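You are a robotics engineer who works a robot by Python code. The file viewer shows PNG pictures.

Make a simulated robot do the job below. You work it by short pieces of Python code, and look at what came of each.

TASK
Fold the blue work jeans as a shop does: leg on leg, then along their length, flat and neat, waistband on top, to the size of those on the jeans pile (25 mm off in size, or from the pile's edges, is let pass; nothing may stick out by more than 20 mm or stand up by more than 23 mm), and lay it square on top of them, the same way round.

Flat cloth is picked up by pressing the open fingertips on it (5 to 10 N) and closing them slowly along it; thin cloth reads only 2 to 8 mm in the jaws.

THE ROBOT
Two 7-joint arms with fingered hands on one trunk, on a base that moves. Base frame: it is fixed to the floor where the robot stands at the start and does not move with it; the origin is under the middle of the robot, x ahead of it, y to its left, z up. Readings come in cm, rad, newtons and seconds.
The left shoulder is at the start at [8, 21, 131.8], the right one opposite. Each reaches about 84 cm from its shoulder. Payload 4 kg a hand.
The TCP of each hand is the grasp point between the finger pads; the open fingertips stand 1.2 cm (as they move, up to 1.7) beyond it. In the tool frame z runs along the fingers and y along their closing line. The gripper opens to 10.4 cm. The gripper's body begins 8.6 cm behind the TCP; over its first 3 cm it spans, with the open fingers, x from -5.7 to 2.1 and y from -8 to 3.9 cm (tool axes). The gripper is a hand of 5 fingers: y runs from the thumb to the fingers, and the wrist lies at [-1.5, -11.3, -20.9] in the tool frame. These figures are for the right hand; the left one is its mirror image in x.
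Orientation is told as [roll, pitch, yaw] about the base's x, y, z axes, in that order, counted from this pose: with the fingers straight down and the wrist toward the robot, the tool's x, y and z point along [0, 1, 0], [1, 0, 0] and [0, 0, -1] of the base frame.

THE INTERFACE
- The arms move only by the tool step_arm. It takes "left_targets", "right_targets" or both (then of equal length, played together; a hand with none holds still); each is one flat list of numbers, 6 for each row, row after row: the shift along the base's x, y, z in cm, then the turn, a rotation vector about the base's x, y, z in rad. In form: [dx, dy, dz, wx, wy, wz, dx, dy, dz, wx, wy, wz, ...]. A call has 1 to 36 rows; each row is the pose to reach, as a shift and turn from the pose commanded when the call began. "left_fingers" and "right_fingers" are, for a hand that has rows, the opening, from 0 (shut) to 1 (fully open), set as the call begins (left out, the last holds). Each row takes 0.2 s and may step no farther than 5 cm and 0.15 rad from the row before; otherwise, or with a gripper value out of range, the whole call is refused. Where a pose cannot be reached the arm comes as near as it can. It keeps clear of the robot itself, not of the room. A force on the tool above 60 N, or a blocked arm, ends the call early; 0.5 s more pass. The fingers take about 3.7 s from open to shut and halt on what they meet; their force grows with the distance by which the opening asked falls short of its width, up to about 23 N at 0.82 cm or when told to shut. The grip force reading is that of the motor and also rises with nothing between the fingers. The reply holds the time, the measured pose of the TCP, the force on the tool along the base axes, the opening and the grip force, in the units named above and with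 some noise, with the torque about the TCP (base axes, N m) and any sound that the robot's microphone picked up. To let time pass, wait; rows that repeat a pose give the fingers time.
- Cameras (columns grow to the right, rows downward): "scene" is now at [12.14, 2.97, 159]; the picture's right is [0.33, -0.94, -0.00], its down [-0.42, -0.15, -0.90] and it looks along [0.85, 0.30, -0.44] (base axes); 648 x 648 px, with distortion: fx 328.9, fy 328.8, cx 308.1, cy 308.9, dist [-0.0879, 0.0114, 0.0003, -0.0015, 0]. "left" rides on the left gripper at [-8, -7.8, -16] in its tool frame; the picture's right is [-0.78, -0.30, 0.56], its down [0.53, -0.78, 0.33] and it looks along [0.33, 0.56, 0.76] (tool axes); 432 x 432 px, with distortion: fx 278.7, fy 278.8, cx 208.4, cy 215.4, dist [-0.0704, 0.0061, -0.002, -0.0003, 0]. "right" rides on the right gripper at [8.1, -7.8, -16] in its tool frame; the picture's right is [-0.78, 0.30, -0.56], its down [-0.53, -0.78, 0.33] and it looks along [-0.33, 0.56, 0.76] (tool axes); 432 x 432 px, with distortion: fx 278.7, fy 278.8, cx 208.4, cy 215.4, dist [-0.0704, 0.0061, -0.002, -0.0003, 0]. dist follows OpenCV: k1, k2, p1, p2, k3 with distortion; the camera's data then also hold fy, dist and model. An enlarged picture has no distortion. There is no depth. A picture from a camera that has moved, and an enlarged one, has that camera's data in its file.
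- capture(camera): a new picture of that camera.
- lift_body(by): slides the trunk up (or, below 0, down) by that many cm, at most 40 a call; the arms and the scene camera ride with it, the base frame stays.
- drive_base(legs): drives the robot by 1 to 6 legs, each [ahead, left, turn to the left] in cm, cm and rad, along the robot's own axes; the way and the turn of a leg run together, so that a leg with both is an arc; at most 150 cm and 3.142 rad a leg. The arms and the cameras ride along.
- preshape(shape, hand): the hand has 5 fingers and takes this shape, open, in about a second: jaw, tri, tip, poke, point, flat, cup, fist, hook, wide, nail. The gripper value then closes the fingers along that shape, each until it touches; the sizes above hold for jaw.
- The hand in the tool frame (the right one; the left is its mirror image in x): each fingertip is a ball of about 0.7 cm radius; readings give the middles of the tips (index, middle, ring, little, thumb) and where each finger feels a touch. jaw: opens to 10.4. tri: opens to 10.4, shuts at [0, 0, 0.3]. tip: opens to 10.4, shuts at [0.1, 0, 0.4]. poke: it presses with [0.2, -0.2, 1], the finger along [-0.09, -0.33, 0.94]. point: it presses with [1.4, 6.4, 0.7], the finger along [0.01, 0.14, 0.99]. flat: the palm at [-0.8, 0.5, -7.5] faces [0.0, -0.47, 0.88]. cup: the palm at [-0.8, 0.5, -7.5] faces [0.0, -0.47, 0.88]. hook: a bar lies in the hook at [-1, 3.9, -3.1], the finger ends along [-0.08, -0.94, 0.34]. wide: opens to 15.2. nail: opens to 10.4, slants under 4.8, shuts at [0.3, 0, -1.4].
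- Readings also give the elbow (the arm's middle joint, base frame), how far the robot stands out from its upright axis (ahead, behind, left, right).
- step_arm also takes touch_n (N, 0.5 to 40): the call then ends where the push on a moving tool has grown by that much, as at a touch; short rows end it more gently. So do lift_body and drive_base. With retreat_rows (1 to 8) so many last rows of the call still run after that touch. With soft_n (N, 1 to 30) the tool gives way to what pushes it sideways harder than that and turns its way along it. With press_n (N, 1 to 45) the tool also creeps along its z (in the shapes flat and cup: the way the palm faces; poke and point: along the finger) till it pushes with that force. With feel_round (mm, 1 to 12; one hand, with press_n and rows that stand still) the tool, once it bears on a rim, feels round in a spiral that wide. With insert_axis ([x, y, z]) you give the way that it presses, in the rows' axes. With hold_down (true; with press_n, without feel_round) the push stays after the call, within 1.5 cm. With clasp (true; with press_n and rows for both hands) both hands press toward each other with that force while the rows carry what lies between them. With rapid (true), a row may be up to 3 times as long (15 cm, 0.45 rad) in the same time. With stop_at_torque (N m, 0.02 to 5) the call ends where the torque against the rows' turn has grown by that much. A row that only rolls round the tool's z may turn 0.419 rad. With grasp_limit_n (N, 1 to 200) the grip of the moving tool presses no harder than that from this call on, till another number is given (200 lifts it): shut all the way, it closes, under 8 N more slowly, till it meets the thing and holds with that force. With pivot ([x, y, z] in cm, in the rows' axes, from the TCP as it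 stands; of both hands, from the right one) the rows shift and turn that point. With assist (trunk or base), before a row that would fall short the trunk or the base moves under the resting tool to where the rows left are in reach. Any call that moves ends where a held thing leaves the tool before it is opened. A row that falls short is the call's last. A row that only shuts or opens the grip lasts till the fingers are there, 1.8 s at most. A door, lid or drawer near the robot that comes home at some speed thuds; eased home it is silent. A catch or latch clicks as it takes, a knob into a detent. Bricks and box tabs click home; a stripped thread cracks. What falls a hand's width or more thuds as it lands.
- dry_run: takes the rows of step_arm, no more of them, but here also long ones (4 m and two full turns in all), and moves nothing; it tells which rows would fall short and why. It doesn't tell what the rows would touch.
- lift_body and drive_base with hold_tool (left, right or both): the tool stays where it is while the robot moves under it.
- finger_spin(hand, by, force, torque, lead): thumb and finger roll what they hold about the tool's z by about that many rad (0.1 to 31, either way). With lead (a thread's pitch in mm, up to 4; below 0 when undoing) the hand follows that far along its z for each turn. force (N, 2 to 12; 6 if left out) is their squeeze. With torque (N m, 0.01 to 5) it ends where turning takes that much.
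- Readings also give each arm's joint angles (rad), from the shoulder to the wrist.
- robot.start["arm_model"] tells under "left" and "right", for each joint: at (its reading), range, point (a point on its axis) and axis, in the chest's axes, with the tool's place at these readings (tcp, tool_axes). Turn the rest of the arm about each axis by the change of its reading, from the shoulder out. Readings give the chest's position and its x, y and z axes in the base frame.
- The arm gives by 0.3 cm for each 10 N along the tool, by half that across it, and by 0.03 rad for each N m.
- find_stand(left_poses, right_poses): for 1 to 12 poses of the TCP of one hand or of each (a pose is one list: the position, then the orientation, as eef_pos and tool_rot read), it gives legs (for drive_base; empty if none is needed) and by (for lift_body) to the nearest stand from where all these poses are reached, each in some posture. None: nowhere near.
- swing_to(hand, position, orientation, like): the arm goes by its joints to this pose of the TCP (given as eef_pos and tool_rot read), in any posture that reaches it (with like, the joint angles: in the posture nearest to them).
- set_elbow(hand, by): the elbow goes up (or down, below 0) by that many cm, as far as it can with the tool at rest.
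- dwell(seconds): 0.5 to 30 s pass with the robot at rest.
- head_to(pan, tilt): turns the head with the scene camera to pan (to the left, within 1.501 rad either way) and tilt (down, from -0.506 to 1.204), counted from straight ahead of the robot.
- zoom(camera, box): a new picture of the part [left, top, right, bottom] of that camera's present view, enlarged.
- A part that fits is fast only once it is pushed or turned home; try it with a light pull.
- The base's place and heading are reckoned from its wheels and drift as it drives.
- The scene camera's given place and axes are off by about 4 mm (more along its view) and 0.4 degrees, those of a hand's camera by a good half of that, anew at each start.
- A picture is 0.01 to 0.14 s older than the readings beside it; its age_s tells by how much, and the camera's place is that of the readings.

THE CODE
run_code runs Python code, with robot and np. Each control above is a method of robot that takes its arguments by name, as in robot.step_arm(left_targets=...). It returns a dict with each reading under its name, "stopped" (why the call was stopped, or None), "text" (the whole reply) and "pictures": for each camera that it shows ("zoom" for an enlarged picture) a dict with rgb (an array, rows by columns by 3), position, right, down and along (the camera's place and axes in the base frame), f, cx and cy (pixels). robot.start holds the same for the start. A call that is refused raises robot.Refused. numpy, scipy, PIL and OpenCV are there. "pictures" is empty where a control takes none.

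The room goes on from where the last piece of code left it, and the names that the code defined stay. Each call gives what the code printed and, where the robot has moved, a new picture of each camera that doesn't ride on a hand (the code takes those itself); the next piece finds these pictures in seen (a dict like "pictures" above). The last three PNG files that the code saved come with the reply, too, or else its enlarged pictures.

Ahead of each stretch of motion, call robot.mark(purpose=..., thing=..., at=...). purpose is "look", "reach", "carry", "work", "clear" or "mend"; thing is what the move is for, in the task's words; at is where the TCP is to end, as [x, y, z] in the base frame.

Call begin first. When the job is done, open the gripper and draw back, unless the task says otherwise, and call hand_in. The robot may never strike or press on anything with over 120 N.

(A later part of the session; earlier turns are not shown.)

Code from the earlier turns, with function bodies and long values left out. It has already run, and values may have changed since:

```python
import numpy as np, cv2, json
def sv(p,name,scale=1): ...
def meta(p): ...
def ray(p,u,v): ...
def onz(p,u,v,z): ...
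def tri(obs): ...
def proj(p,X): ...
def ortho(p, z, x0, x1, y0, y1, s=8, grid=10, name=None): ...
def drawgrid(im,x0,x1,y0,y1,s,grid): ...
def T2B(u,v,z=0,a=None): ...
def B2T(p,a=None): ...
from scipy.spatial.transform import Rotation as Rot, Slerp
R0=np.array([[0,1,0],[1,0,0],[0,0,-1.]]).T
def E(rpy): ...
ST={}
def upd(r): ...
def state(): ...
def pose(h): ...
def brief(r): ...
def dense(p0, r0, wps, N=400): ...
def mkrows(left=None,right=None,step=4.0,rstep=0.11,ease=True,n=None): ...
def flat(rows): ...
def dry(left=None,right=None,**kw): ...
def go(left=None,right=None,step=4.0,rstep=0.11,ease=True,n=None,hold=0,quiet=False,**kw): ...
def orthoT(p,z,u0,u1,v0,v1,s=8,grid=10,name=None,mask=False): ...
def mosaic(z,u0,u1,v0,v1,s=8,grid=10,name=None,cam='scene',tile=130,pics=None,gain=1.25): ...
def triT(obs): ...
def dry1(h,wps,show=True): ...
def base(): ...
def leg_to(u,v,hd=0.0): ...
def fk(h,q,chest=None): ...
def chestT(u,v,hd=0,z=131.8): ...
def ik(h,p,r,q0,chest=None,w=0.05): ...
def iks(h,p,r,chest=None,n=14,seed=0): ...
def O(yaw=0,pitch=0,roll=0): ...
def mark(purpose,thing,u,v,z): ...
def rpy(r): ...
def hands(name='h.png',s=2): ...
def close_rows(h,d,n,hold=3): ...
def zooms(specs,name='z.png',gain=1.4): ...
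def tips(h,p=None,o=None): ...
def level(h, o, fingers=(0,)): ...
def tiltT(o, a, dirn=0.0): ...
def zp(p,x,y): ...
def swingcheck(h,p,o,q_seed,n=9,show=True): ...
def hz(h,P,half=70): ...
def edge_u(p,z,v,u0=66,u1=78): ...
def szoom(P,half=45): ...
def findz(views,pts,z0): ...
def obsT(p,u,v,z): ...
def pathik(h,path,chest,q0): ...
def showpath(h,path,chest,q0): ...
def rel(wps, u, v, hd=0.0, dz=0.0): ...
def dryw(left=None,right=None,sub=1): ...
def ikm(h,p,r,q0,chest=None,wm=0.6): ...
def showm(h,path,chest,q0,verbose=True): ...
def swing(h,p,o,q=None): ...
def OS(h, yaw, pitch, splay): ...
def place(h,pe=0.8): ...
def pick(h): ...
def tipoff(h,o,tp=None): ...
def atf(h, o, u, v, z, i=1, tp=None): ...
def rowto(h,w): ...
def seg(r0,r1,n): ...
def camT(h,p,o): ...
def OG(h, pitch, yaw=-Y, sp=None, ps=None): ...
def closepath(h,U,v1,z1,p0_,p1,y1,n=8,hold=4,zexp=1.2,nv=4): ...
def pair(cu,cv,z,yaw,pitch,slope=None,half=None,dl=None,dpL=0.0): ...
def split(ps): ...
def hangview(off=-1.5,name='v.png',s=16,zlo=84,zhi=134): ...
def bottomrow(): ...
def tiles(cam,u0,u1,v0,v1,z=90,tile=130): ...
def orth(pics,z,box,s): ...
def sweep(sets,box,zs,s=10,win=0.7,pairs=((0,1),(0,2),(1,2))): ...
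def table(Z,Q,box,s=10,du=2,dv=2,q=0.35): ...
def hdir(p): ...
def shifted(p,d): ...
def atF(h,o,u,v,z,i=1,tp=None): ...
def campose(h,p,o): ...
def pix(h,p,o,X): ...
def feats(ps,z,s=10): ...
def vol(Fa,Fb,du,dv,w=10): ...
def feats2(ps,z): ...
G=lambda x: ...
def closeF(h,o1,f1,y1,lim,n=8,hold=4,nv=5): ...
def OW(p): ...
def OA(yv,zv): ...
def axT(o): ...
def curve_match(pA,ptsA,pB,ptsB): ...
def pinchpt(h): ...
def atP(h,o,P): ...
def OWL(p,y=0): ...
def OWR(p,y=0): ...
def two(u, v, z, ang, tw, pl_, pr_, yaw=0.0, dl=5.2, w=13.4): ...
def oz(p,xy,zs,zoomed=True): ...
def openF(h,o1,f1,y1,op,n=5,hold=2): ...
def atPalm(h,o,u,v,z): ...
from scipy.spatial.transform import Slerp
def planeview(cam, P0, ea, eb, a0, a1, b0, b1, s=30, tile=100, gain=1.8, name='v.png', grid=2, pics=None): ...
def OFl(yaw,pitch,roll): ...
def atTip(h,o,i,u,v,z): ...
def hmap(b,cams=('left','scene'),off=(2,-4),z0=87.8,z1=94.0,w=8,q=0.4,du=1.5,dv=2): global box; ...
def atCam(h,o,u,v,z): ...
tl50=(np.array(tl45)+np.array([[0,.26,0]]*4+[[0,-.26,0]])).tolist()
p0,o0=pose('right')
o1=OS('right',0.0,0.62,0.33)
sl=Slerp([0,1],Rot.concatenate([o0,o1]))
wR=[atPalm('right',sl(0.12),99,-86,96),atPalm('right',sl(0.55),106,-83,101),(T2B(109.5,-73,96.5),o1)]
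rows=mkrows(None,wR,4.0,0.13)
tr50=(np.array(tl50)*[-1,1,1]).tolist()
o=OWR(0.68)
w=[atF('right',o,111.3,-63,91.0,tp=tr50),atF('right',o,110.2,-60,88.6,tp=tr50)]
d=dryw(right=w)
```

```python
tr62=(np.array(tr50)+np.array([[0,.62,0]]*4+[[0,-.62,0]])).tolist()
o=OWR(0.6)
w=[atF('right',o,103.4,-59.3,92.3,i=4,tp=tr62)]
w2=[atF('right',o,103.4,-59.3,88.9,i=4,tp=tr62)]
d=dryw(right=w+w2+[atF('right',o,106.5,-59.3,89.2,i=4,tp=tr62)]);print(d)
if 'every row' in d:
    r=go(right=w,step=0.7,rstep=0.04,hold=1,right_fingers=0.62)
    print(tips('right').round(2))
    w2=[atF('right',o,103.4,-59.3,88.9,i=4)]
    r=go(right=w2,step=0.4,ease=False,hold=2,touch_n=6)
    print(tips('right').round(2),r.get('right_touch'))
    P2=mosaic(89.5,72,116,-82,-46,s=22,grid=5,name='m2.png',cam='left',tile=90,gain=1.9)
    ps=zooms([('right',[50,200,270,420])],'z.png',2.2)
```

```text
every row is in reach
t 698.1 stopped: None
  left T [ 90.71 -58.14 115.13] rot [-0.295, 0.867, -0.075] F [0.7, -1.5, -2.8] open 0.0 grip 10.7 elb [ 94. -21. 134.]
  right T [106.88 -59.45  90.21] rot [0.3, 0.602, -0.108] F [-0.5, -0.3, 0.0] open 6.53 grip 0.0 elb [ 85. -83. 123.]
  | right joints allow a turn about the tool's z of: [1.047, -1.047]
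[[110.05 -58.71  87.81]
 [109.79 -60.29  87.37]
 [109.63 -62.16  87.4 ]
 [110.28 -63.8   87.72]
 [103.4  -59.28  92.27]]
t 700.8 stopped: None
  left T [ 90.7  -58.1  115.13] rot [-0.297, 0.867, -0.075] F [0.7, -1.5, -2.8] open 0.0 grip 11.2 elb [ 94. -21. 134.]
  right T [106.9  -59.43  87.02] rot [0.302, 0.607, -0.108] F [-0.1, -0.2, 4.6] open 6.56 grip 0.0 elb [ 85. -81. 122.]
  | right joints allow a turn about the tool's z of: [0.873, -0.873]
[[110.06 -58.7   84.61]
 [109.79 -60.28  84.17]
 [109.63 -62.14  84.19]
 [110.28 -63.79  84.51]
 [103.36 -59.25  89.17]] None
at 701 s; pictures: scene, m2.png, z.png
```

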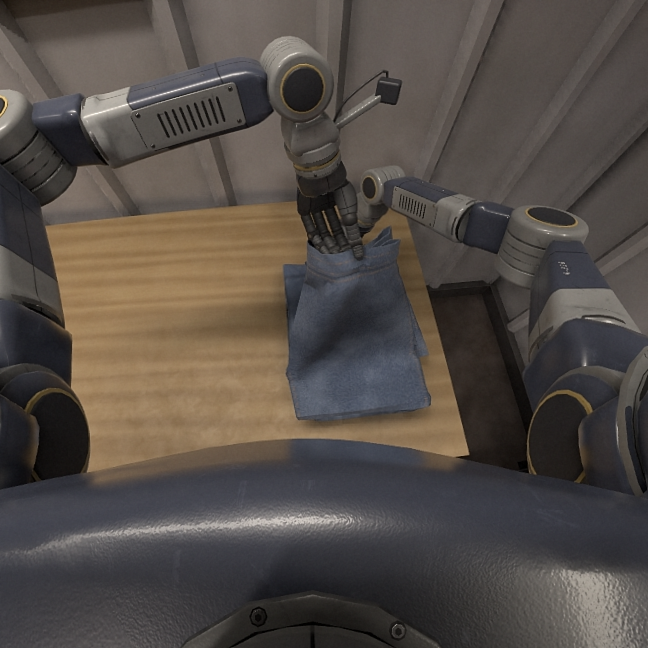

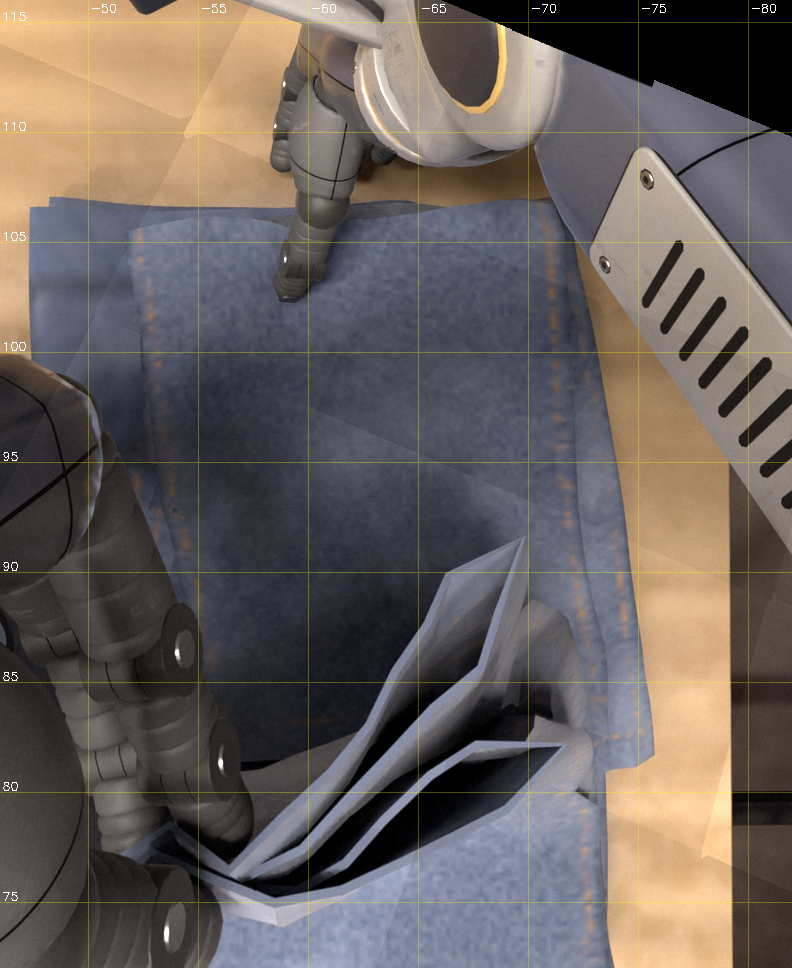

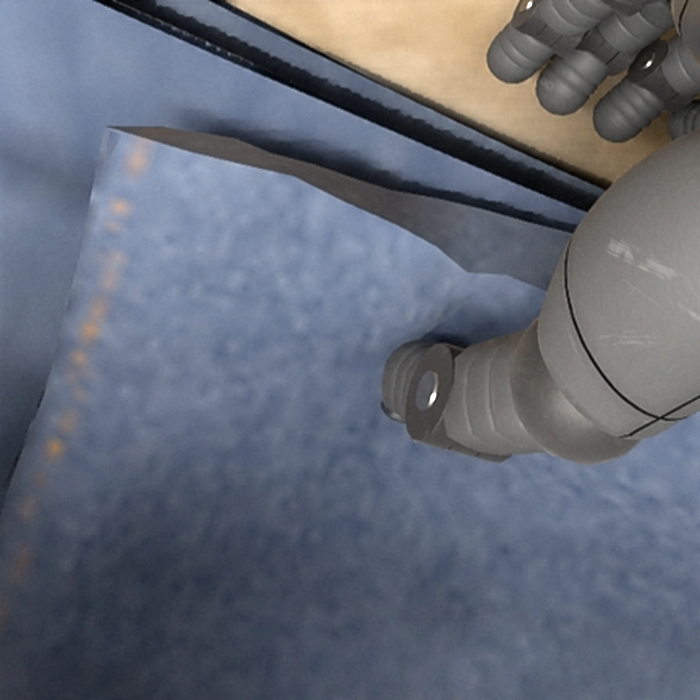

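```python
def slide(h,du,dv,dz,n,hold=1,**kw):
    d=T2B(du,dv,dz);rows=[np.r_[d*k/n,0,0,0] for k in range(1,n+1)];rows+=[rows[-1]]*hold
    r=upd(robot.step_arm(**{h+'_targets':np.round(rows,4).ravel().tolist()},**kw));brief(r);print(tips(h).round(2));return r
mark('mend','knee fold of the blue work jeans',109.4,-59.4,87)
r=slide('right',1.4,0,-0.05,5)
P2=mosaic(89.5,72,116,-82,-46,s=22,grid=5,name='m2.png',cam='left',tile=90,gain=1.9)
ps=zooms([('right',[50,200,270,420])],'z.png',2.2)
```

```text
t 702.1 stopped: None
  left T [ 90.69 -58.11 115.14] rot [-0.295, 0.867, -0.075] F [0.7, -1.4, -2.8] open 0.0 grip 11.0 elb [ 94. -21. 134.]
  right T [108.14 -59.36  86.9 ] rot [0.3, 0.609, -0.108] F [-3.9, 1.1, 3.0] open 6.7 grip 0.0 elb [ 85. -80. 122.]
  | right joints allow a turn about the tool's z of: [0.873, -0.698]
[[111.29 -58.62  84.48]
 [111.03 -60.2   84.04]
 [110.86 -62.07  84.07]
 [111.52 -63.72  84.39]
 [104.65 -59.38  88.96]]
at 702 s; pictures: scene, m2.png, z.png
```

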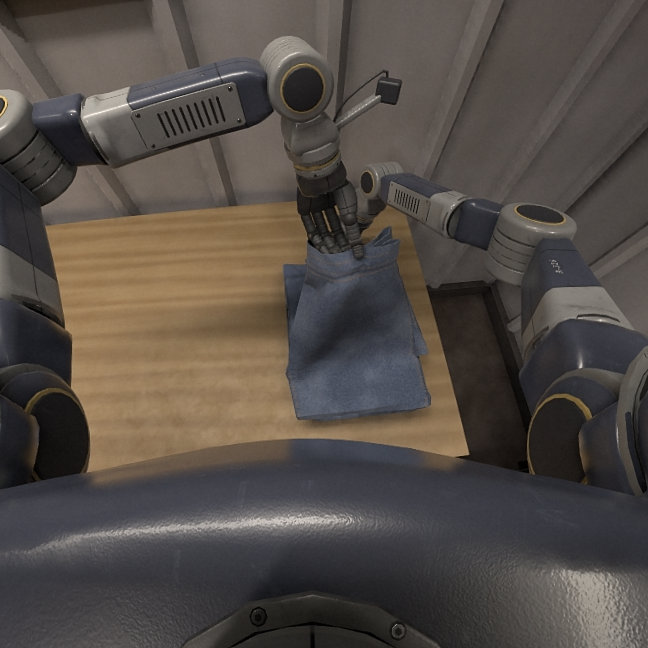

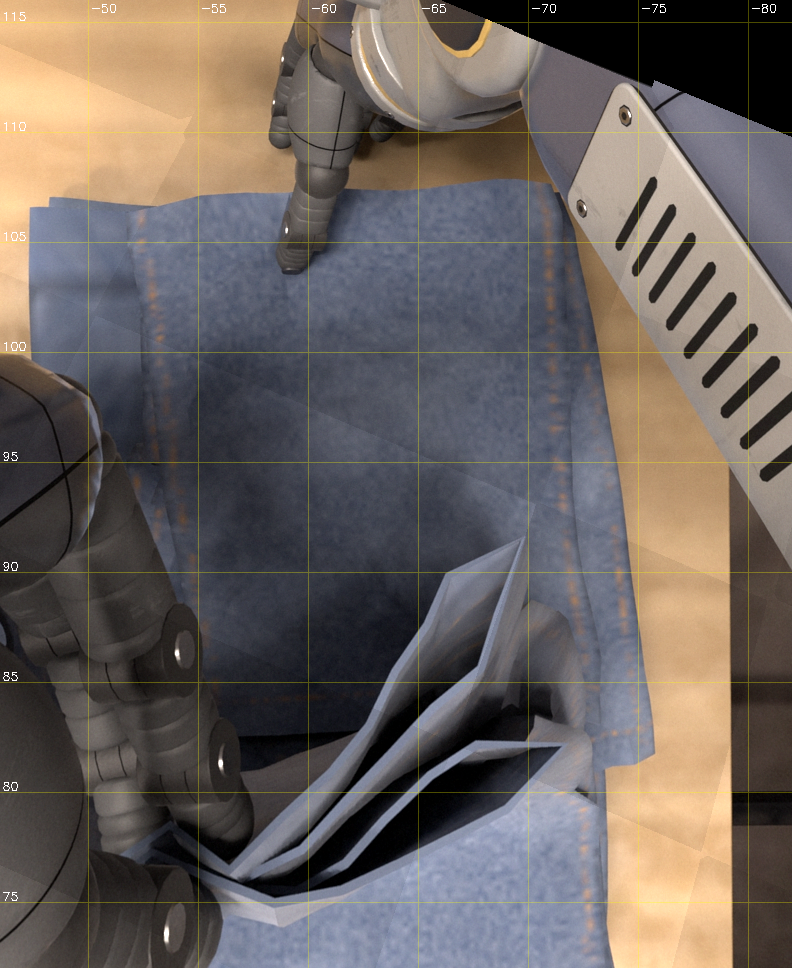

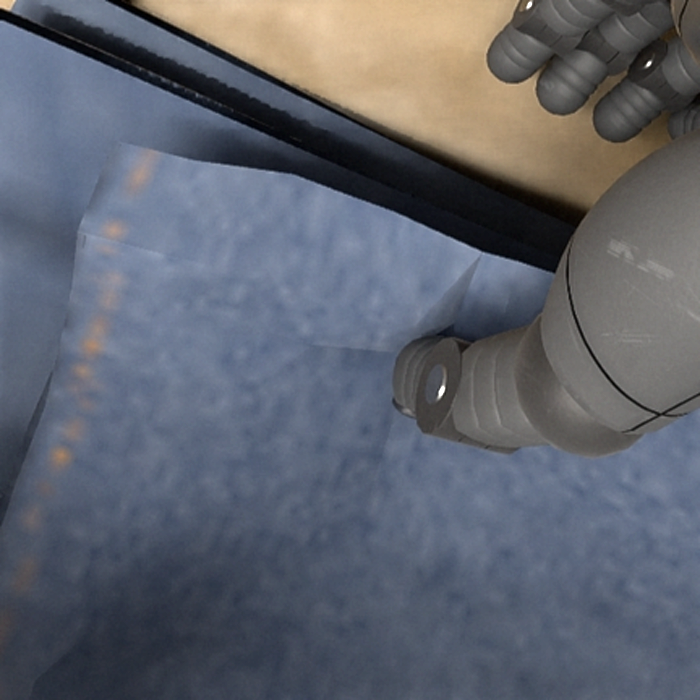

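```python
r=slide('right',1.1,0,0,4,hold=0)
o=OWR(0.75)
w=[atF('right',OWR(0.62),105.8,-59.4,92.0,i=4),atF('right',o,105.6,-59.4,95.0,i=4)]
print(dryw(right=w))
r=go(right=w,step=1.5,rstep=0.06,hold=1)
Z,Q=hmap((88,111,-74,-48),cams=('left','right'),off=(0,0),z0=87.5,z1=92.6,du=1,dv=2,q=0.35)
P2=mosaic(89.5,72,116,-82,-46,s=22,grid=5,name='m2.png',cam='left',tile=90,gain=1.9)
L,R=hands()
```

```text
t 703.6 stopped: None
  left T [ 90.69 -58.12 115.14] rot [-0.295, 0.867, -0.075] F [0.7, -1.4, -2.8] open 0.0 grip 11.1 elb [ 94. -21. 134.]
  right T [109.27 -59.39  86.85] rot [0.3, 0.606, -0.108] F [-1.6, 0.4, 2.0] open 6.24 grip 0.1 elb [ 86. -78. 122.]
  | right joints allow a turn about the tool's z of: [0.698, -0.698]
[[112.43 -58.66  84.44]
 [112.17 -60.24  84.  ]
 [112.   -62.1   84.03]
 [112.65 -63.75  84.35]
 [105.74 -59.33  88.88]]
every row is in reach
t 705.7 stopped: None
  left T [ 90.71 -58.12 115.13] rot [-0.295, 0.867, -0.075] F [0.6, -1.4, -2.2] open 0.0 grip 11.8 elb [ 94. -21. 134.]
  right T [108.93 -59.53  92.44] rot [0.3, 0.747, -0.112] F [0.9, 2.3, -2.9] open 6.67 grip 0.0 elb [ 87. -78. 124.]
  | right joints allow a turn about the tool's z of: [0.524, -0.698]
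  u\v   -50   -52   -54   -56   -58   -60   -62   -64   -66   -68   -70   -72
  109     .     .     .     .     .     .     .     .     .     .     .     .
  108     .     .     .     .     .     .     .     .     .     .     .     .
  107     .     .     .     .  87.5     .     .     .     .     .     .     .
  106  91.8  89.4     .     .  87.5  89.8     .     .     .     .  90.4     .
  105     .  89.4  89.7  89.5  89.8  90.0  89.5     .     .     .  90.4     .
  104     .  89.3  89.6  89.6  89.8  89.8     .     .     .     .  90.4     .
  103  90.3  89.3  89.5  89.6  89.8     .     .     .     .  90.3  90.3     .
  102     .  89.2  89.6  89.6  89.7     .     .  90.1  90.1  90.1  90.4  87.7
  101     .  87.6  89.8  89.6  89.7  89.7  90.1  90.1  90.1  90.1  90.3  90.2
  100  89.4  87.5  90.0  89.7  89.7     .  90.3  90.2  90.3  90.3  90.2  90.2
   99  89.3  87.5  90.2  90.1  90.1  90.2  90.5  90.4  90.4  90.4  90.1  89.9
   98  88.8  88.8  90.2  90.4  90.3  90.4  90.7  90.7  90.6     .  90.0  89.9
   97     .  88.4  89.3  90.8  91.1  91.0  91.0  91.0  92.0     .     .  89.8
   96     .  88.3  87.9  90.9  91.2  91.1  91.2     .  92.0  90.4     .  89.8
   95     .  87.7  87.8  90.9  91.2  91.1  90.8     .     .  89.8     .     .
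   94     .     .  88.2  91.2  91.0  88.6     .     .     .  89.7     .     .
   93     .     .     .  91.0  90.4     .     .     .     .  87.8     .     .
   92     .     .     .  90.5  90.3     .  89.8  89.2     .     .  87.6     .
   91     .     .     .  90.5     .  89.5  89.6  89.1  88.2     .     .     .
   90     .     .     .     .  89.6  89.4  89.2     .     .     .     .     .
at 706 s; pictures: scene, m2.png, h.png
```

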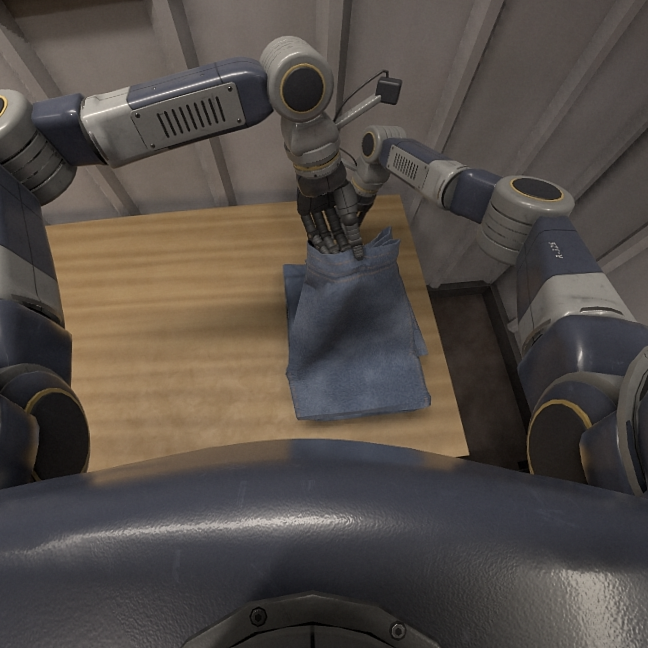

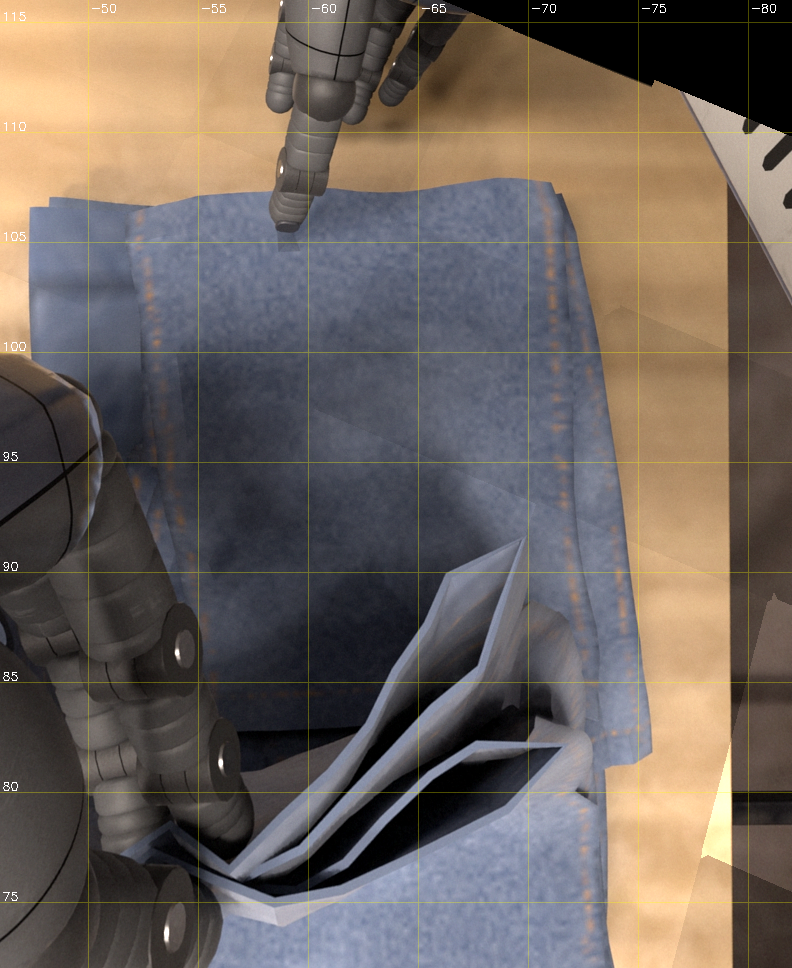

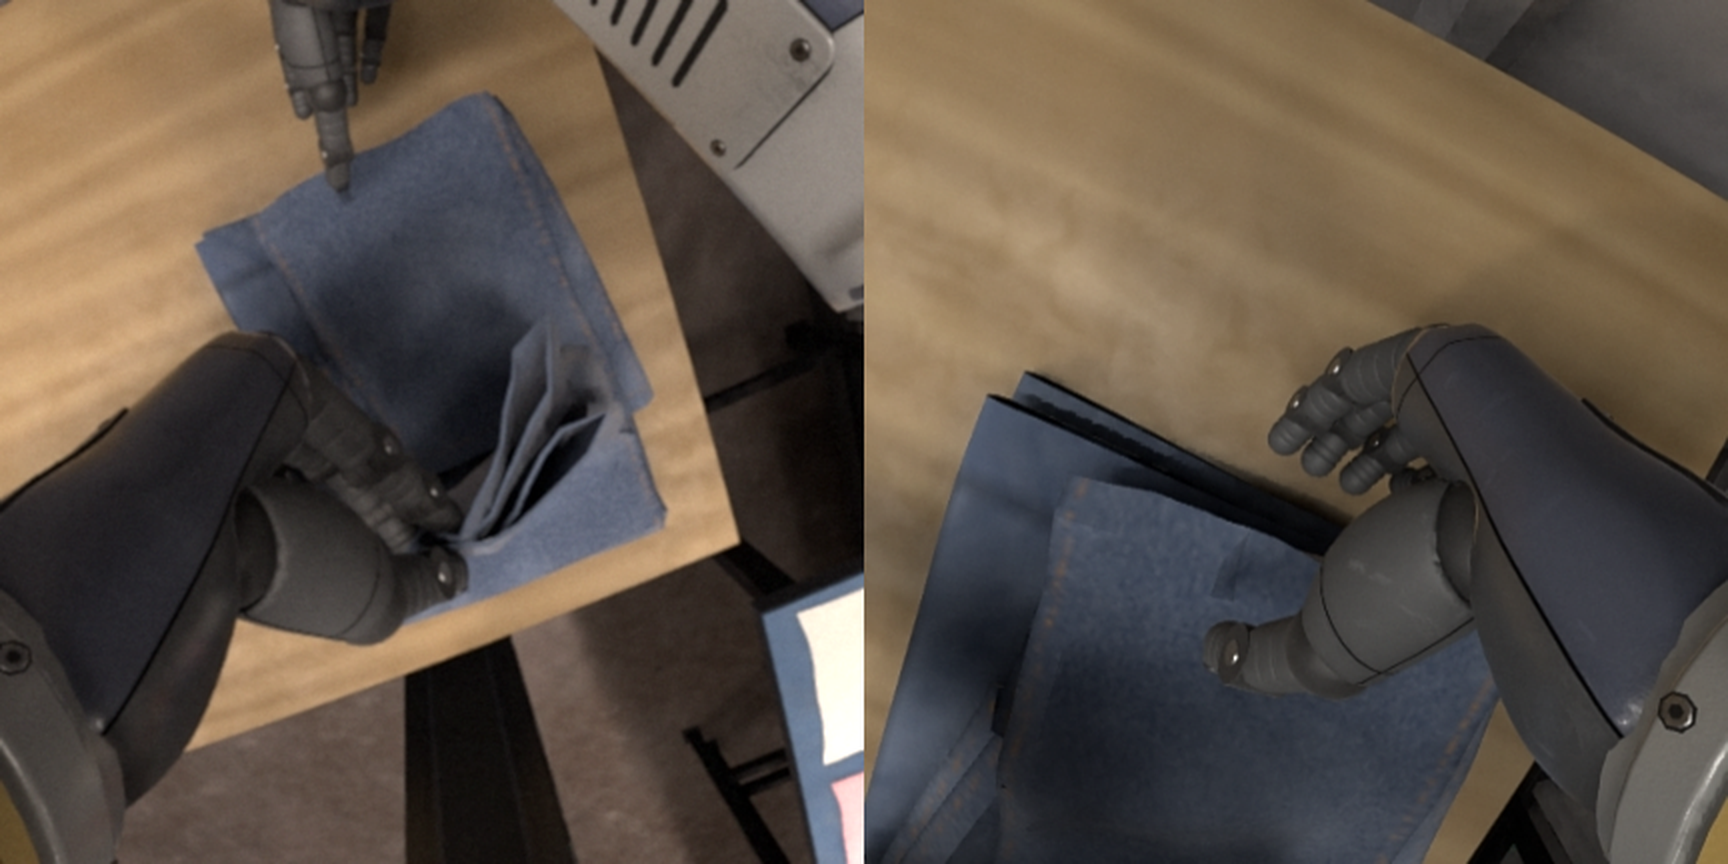

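```python
def toolpt(h,px,py,x):
    if h=='right': c=np.array([8.1,-7.8,-16]);rt=np.array([-.78,.30,-.56]);dn=np.array([-.53,-.78,.33]);al=np.array([-.33,.56,.76])
    else: c=np.array([-8,-7.8,-16]);rt=np.array([-.78,-.30,.56]);dn=np.array([.53,-.78,.33]);al=np.array([.33,.56,.76])
    d=al+rt*(px-208.4)/278.7+dn*(py-215.4)/278.8;return c+d*(x-c[0])/d[0]
print('open .64',toolpt('right',217,202,1.4).round(2),toolpt('right',238,183.5,1.6).round(2),toolpt('right',211,220,0.6).round(2),ST['right_fingertips'][0])
print('open .27',toolpt('left',210,221.5,-1.4).round(2),toolpt('left',189,198,-1.6).round(2),toolpt('left',213,240,-0.6).round(2))
print('closed',toolpt('left',217,246,-1.4).round(2),toolpt('left',194.5,224,-1.6).round(2))
```

```text
open .64 [ 1.4   4.57 -1.18] [ 1.6   4.77 -3.77] [0.6  4.12 0.48] [0.64, 3.97, 0.39]
open .27 [-1.4   2.8  -0.92] [-1.6   3.67 -3.24] [-0.6   2.09  0.24]
closed [-1.4   0.63 -1.25] [-1.6   1.35 -3.67]
at 706 s; pictures: none, as the robot has not moved
```

```python
ps=zooms([('right',[190,160,270,240]),('left',[120,0,200,80])],'z.png',1.8)
print(tips('right').round(2))
```

```text
[[111.72 -58.81  89.61]
 [111.4  -60.39  89.21]
 [111.23 -62.25  89.26]
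 [111.91 -63.9   89.49]
 [105.72 -59.45  94.95]]
at 706 s; pictures: z.png
```

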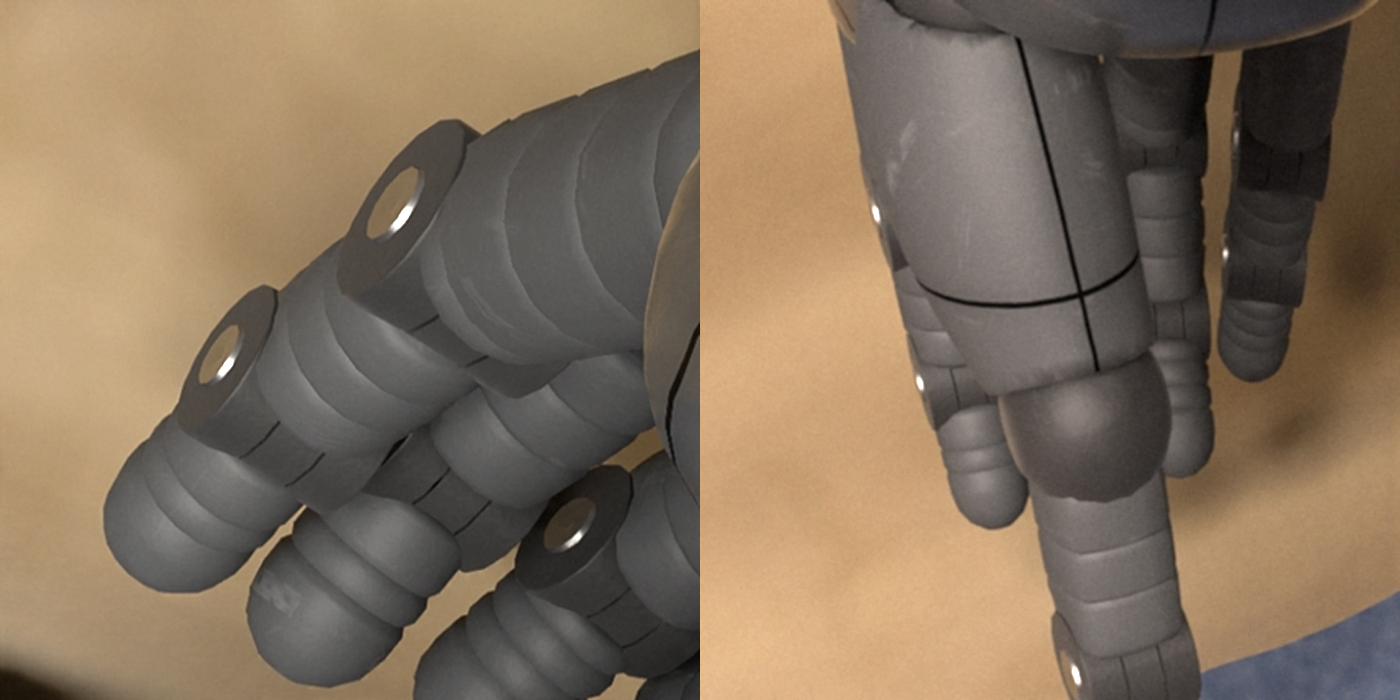

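```python
pr,pl=ps
p0,o0=pose('right');M=o0.as_matrix()@R0
for nm,a,b in [('tip',(172,522),(290,487)),('DIP',(222,355),(220,380)),('PIP',(393,203),(176,208))]:
    X,e=triT([zp(pr,*a),zp(pl,*b)]);print(nm,X,e,(M.T@(T2B(*X)-p0)).round(2))
```

```text
tip [111.51 -58.81  89.46] [0.08, 0.08] [0.56 3.91 0.63]
DIP [113.14 -58.49  90.33] [0.08, 0.08] [ 1.39  4.52 -0.94]
PIP [114.91 -59.02  92.13] [0.07, 0.07] [ 1.63  4.59 -3.51]
at 706 s; pictures: none, as the robot has not moved
```

```python
tf=[[1.1,9.39,-2.1],[-1.16,10.59,-1.87],[-3.37,9.84,-2.39],[-5.45,7.4,-3.45],[4.3,5.4,-4.55]]
def chop(yaw,tilt,roll):
    return OFl(yaw,-0.49-tilt,roll)
oC=chop(1.6,0.04,1.35)
def atC(u,v,z,o=oC): return atF('right',o,u,v,z,i=3,tp=tf)
def tipsF(p,o): return np.array([B2T(p+o.as_matrix()@R0@np.array(t)) for t in tf])
def wrist(p,o): return B2T(p+o.as_matrix()@R0@np.array([-1.5,-11.3,-20.9]))
e=atC(90.3,-55.5,90.5);print(tipsF(*e).round(1),camT('right',*e).round(1),wrist(*e).round(1),B2T(e[0]).round(1))
p0,o0=pose('right');print((oC*o0.inv()).magnitude())
sl=Slerp([0,1],Rot.concatenate([o0,oC]))
mid=(T2B(105,-64,99),sl(0.35))
print('flat at mid',tipsF(*mid).round(1),camT('right',*mid).round(1),wrist(*mid).round(1))
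wR=[mid,atC(99,-59,96.5,sl(0.75)),atC(91.5,-55.5,94.2),atC(90.3,-55.5,90.5),atC(95,-55.5,90.3),atC(98,-55.5,90.1),atC(98,-57,95)]
wL=[atP('left',OWL(0.8),(87.5,-58.2,117.3)),atP('left',OWL(0.75),(85.0,-58.2,119.0))]
print(dryw(left=wL,right=wR))
for w in wR: print(tipsF(*w)[[1,3,4]].round(0).tolist(),camT('right',*w).round(0),wrist(*w).round(0))
print(camT('left',*wL[-1]))
```

```text
[[ 88.6 -53.4  96.9]
 [ 89.4 -52.1  94.9]
 [ 90.  -52.9  92.7]
 [ 90.3 -55.5  90.5]
 [ 88.3 -58.2  99.9]] [ 91.8 -75.3 103.7] [ 96.6 -80.2  94.8] [ 82.9 -60.8  94.2]
1.4864978414792331
flat at mid [[113.1 -59.9  95.7]
 [113.8 -60.9  93.5]
 [113.7 -63.2  92.8]
 [112.7 -66.4  93.4]
 [112.  -60.3 101.3]] [110.8 -68.6 117.1] [111.8 -79.7 115.6]
right hand would fall short: row 6 (row 6: joint 4, 6 at its end (1 is at the shoulder); short by 0.6 cm and 0.0 rad; another posture of the arm reaches the last pose; with assist the robot looks for a place from which the rows are in reach)
[[114.0, -61.0, 94.0], [113.0, -66.0, 93.0], [112.0, -60.0, 101.0]] [111. -69. 117.] [112. -80. 116.]
[[99.0, -54.0, 99.0], [99.0, -59.0, 96.0], [97.0, -58.0, 106.0]] [ 98. -73. 116.] [102. -82. 109.]
[[91.0, -52.0, 99.0], [92.0, -56.0, 94.0], [89.0, -58.0, 104.0]] [ 93. -75. 107.] [ 98. -80.  98.]
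[[89.0, -52.0, 95.0], [90.0, -56.0, 90.0], [88.0, -58.0, 100.0]] [ 92. -75. 104.] [ 97. -80.  95.]
[[94.0, -52.0, 95.0], [95.0, -56.0, 90.0], [93.0, -58.0, 100.0]] [ 96. -75. 103.] [101. -80.  95.]
[[97.0, -52.0, 94.0], [98.0, -56.0, 90.0], [96.0, -58.0, 100.0]] [ 99. -75. 103.] [104. -80.  94.]
[[97.0, -54.0, 99.0], [98.0, -57.0, 95.0], [96.0, -60.0, 104.0]] [ 99. -77. 108.] [104. -82.  99.]
[ 92.08789882 -60.92155223 137.26711287]
at 706 s; pictures: scene
```

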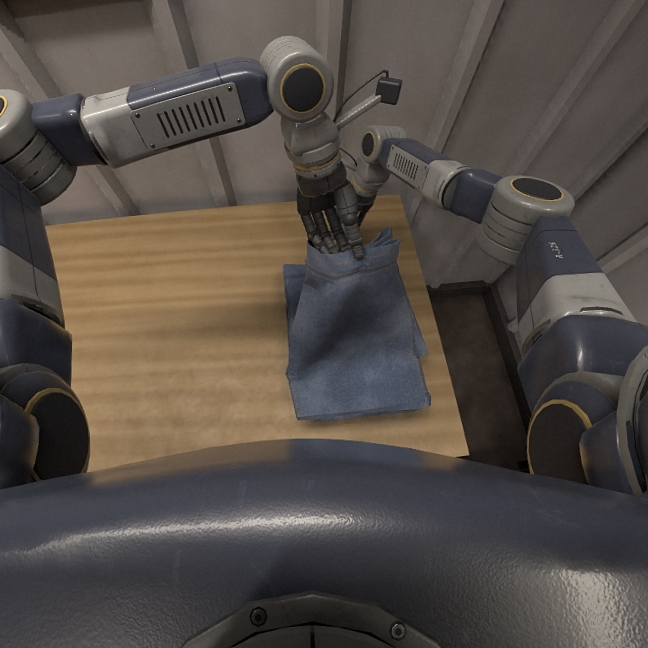

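```python
oC=chop(1.52,0.04,1.45)
sl=Slerp([0,1],Rot.concatenate([o0,oC]))
mid=(T2B(104.5,-62.5,99),sl(0.35))
mark('mend','blue work jeans',*B2T(atC(90.5,-55.5,90.5,oC)[0]))
r=go(left=wL,right=[mid],step=1.6,rstep=0.08,hold=1)
r=upd(robot.preshape(shape='flat',hand='right'));print(ST['right_fingertips'])
L,R=hands()
P=mosaic(89,62,114,-82,-38,s=18,grid=5,name='m.png')
```

```text
t 708.2 stopped: None
  left T [ 85.69 -58.22 119.05] rot [-0.307, 0.759, -0.086] F [1.9, -0.7, -3.5] open 0.0 grip 11.0 elb [ 94. -20. 138.]
  right T [104.5  -62.58  98.99] rot [0.881, 0.592, 0.424] F [-1.3, 0.1, -1.8] open 6.67 grip 0.0 elb [ 82. -86. 122.]
  | left joints allow a turn about the tool's z of: [3.491, -1.745]
  | right joints allow a turn about the tool's z of: [1.396, -0.698]
[[1.14, 9.03, -1.91], [-1.07, 10.29, -1.66], [-3.15, 9.11, -1.71], [-5.39, 7.37, -3.31], [4.56, 5.38, -4.6]]
at 709 s; pictures: scene, h.png, m.png
```

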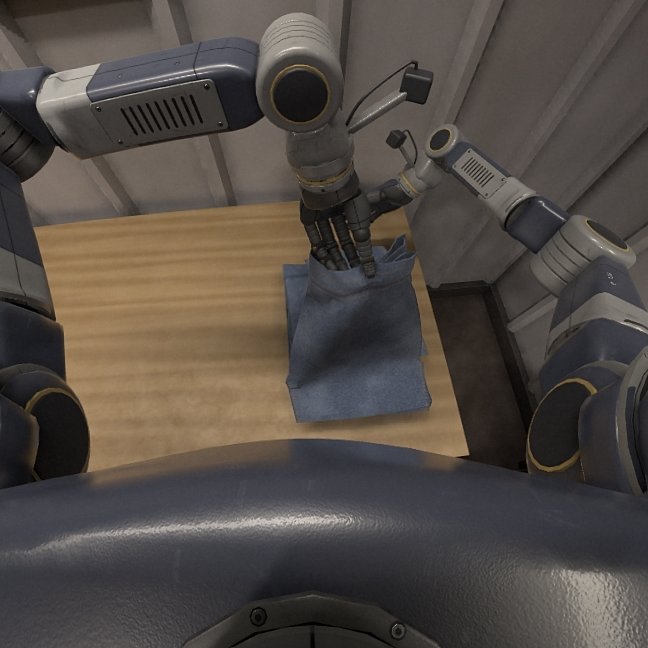

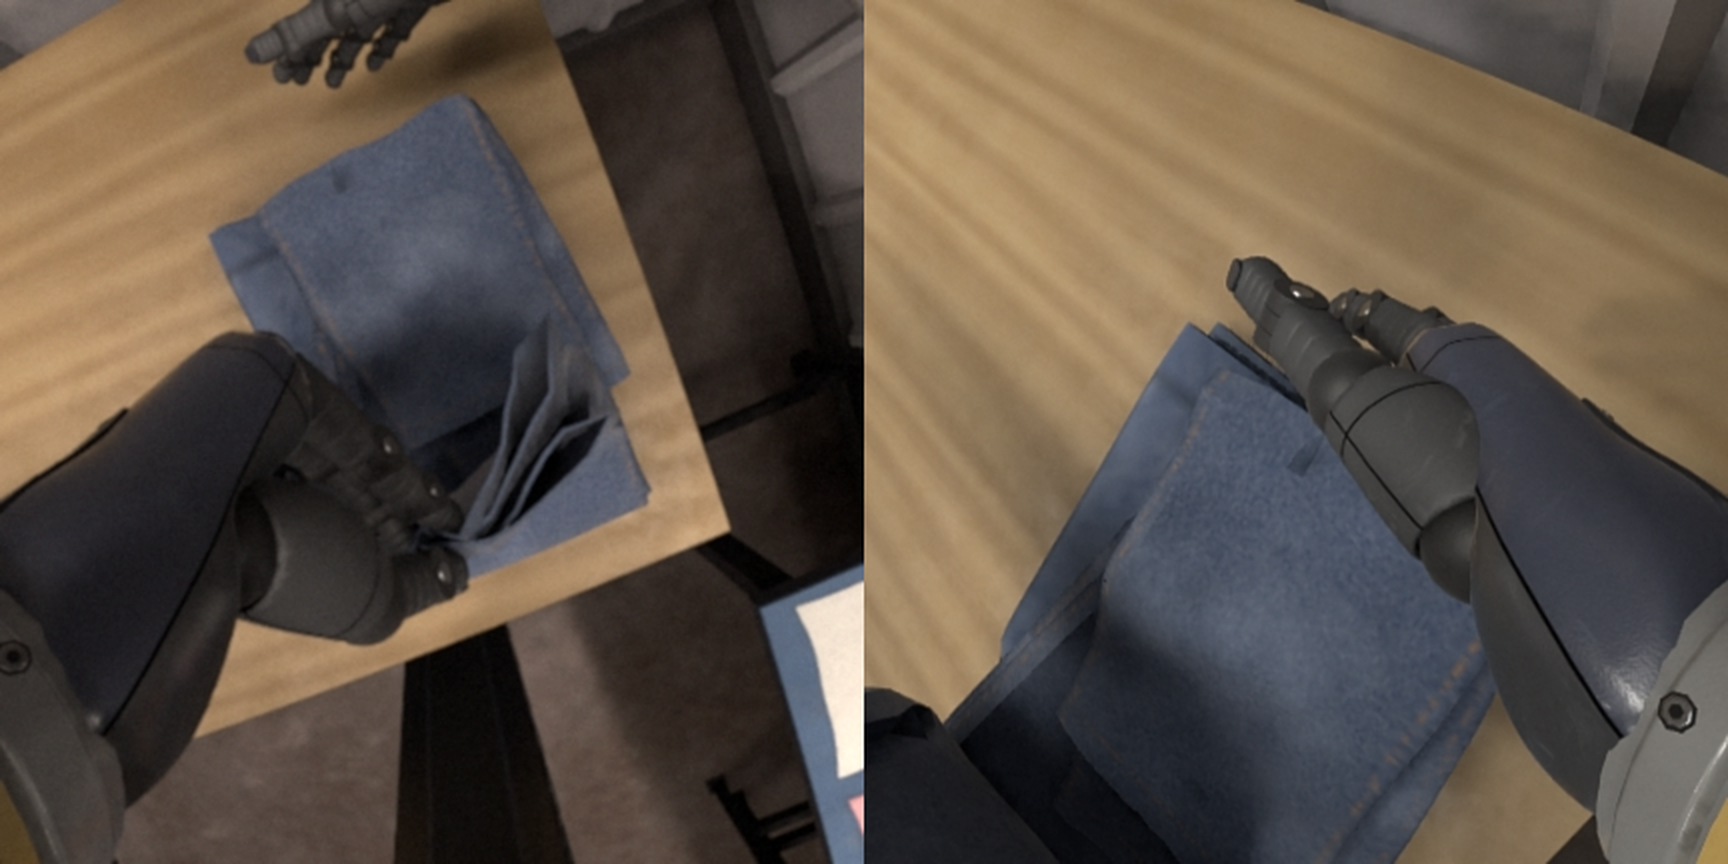

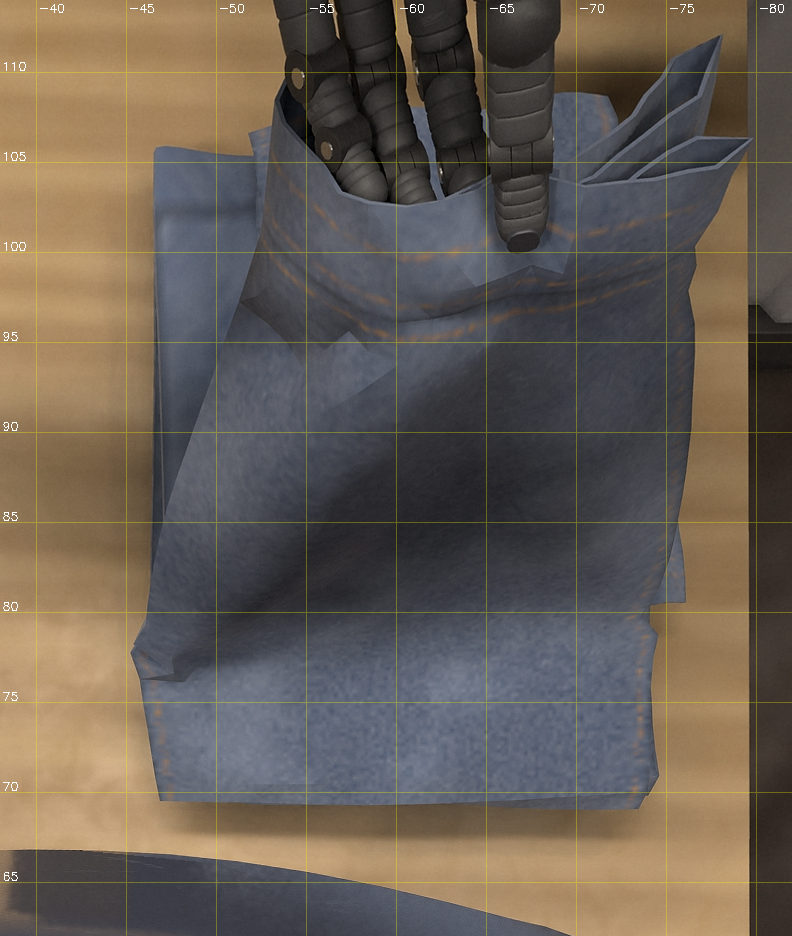

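```python
Z,Q=hmap((78,111,-76,-46),cams=('left','right'),off=(0,0),z0=87.3,z1=92.6,du=1,dv=2,q=0.35,w=7)
P2=mosaic(89.3,74,112,-80,-44,s=22,grid=5,name='m2.png',cam='left',tile=80,gain=2.3)
P3=mosaic(89.3,74,112,-80,-44,s=22,grid=5,name='m3.png',cam='right',tile=100,gain=2.3)
ps=zooms([('right',[50,240,170,360])],'z.png',3.0)
```

```text
u\v   -48   -50   -52   -54   -56   -58   -60   -62   -64   -66   -68   -70   -72   -74
  109     .     .     .     .     .     .     .     .     .     .     .     .     .     .
  108     .     .     .     .     .     .     .     .     .     .     .     .     .     .
  107     .     .     .     .     .     .     .     .     .     .     .     .     .     .
  106     .     .  89.3  89.6     .  89.2  89.9     .     .     .     .     .     .     .
  105     .     .  89.3  89.6  89.4  89.6  89.7  89.9  90.1     .     .     .     .     .
  104  87.3  87.3  89.3  89.5  89.5  89.7  89.7  89.9  90.1     .     .     .     .     .
  103  87.3  87.3  88.9  89.5  89.6  89.7  89.6  89.8  90.0  90.0  90.0  90.1  88.3     .
  102  87.3  87.3  88.8  89.5  89.6  89.5  89.6  89.7  89.9  89.9  89.9  90.1  88.9     .
  101     .     .  88.9  89.6  89.6  89.6  89.6  89.7  90.0  90.0  89.9  90.1  89.5     .
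  100     .     .  88.9  89.8  89.8  89.7  89.8  89.9  90.1  90.1  90.1  90.1  88.8     .
   99     .  87.4  89.4  90.0  90.0  90.0  90.1  90.4  90.3  90.4  90.2  90.0  88.8     .
   98     .  87.4  89.6  90.0  90.3  90.3  90.4  90.6  90.6  90.4  90.2  90.0  88.5     .
   97     .     .  89.4  90.2  90.6  90.6  90.8  90.8  90.6  90.5  90.1  89.8  88.4  87.3
   96     .  90.3  89.7  90.5  90.9  90.9  91.0  91.0  90.8  91.5  89.7  89.5  88.7  87.3
   95     .     .     .  90.5  91.1  91.1  91.1  91.0  90.6     .  89.7  89.5  88.3  87.7
   94     .     .     .  90.5  91.1  91.0  90.9  92.1  90.2     .  89.4  89.5  87.8  88.2
   93     .     .     .  90.6  90.9  90.6  90.6  91.7  89.7  89.5  89.3  89.5  87.3  87.3
   92     .     .     .  90.3  90.4  89.8  90.6  89.5  89.4  89.3  89.4  89.4  88.4  87.5
   91     .     .  88.2     .  89.7  90.1  89.5  89.3  89.3  89.3  89.3  89.4  88.2  87.6
   90     .     .     .  89.4  89.3  90.1     .  89.3  89.4  89.4  89.4  89.5     .     .
   89     .     .     .  88.9  89.1  89.3  89.3  89.4  89.5  89.4  89.3  91.3  88.0     .
   88     .     .     .  88.6  89.0  89.2  89.3  89.4  89.5  89.4  91.1     .     .     .
   87     .     .     .  88.6  88.9  89.2  89.3  89.3  89.6  89.3  92.1     .     .     .
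   86     .     .     .  88.5  92.3  89.2  89.5  89.3  89.6     .     .     .     .     .
   85     .     .     .     .  87.4  89.3  89.5  89.6  89.6  92.5     .     .     .     .
   84     .     .     .     .  87.3  89.5  89.7  89.7     .  89.3     .     .     .     .
   83     .     .     .     .  87.3  89.6  89.7  89.7     .     .     .     .     .     .
   82     .     .     .     .  87.4     .  89.7  89.6     .     .     .     .     .     .
   81     .     .     .     .  87.5  89.2  89.3     .     .     .     .     .     .     .
   80     .     .     .     .     .  88.9  87.3  91.3     .     .     .     .     .     .
at 709 s; pictures: m2.png, m3.png, z.png
```

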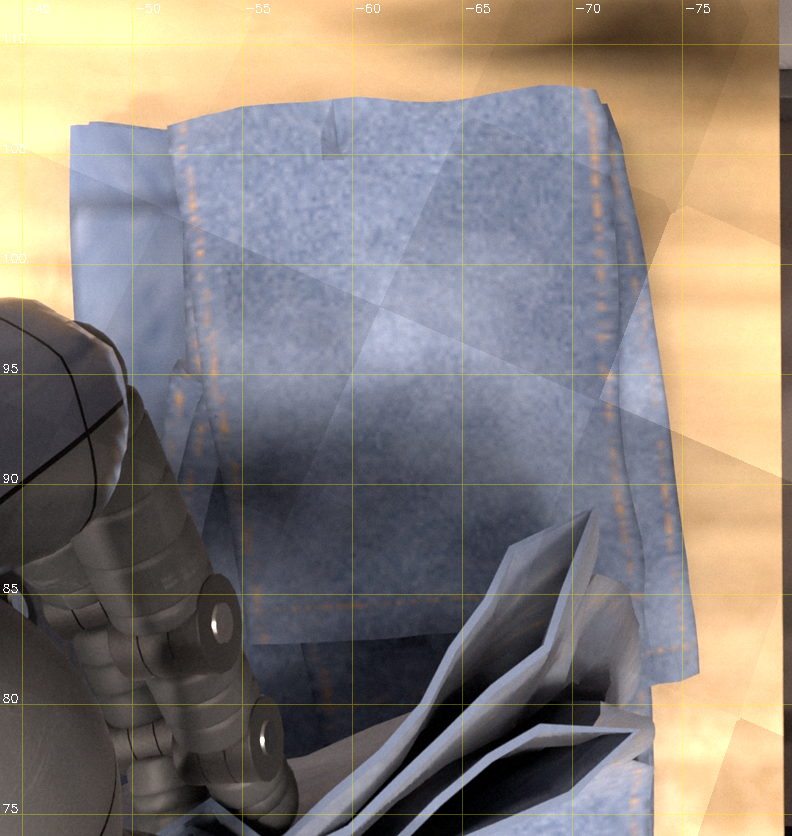

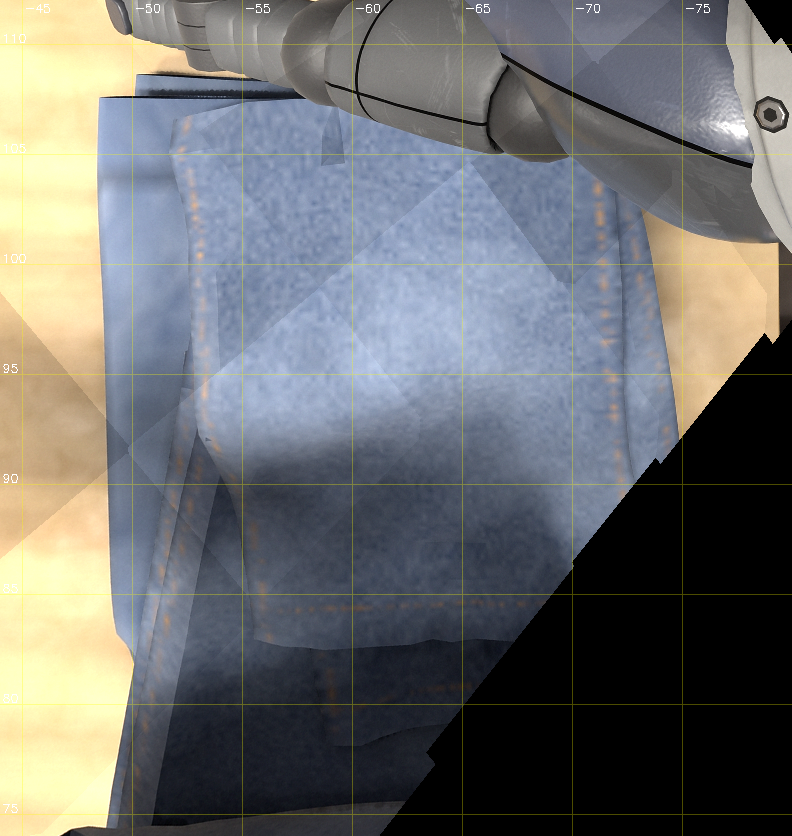

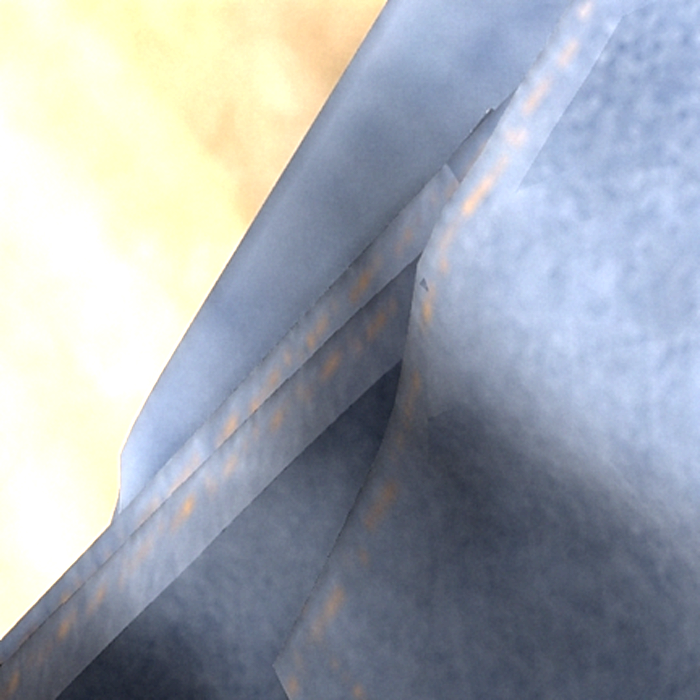

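```python
tf=ST['right_fingertips']
p0,o0=pose('right');sl=Slerp([0,1],Rot.concatenate([o0,oC]))
wR=[atC(100,-58.5,96.8,sl(0.62)),atC(92,-55,94.4,oC),atC(90.3,-54.8,92.3,oC),atC(90.2,-54.8,90.35,oC)]
push=[atC(93.3,-54.8,90.3,oC),atC(95.5,-54.8,90.2,oC)]
d=dryw(right=wR+push);print(d)
if 'every row' in d:
    r=go(right=wR,step=2.5,rstep=0.1,hold=1)
    print(tips('right').round(1))
    L,R=hands()
```

```text
every row is in reach
t 713.1 stopped: None
  left T [ 85.69 -58.23 119.06] rot [-0.309, 0.757, -0.087] F [2.3, -0.7, -3.1] open 0.0 grip 11.1 elb [ 94. -20. 138.]
  right T [ 83.   -59.45  94.69] rot [1.48, -0.092, 0.918] F [-2.4, 1.6, -0.3] open 0.0 grip 0.1 elb [ 69. -83. 110.]
  | right joints allow a turn about the tool's z of: [2.793, -0.349]
[[ 89.4 -52.6  96.9]
 [ 90.2 -51.4  94.7]
 [ 90.4 -52.3  92.5]
 [ 90.3 -54.7  90.3]
 [ 89.4 -57.2  99.7]]
at 713 s; pictures: scene, h.png
```

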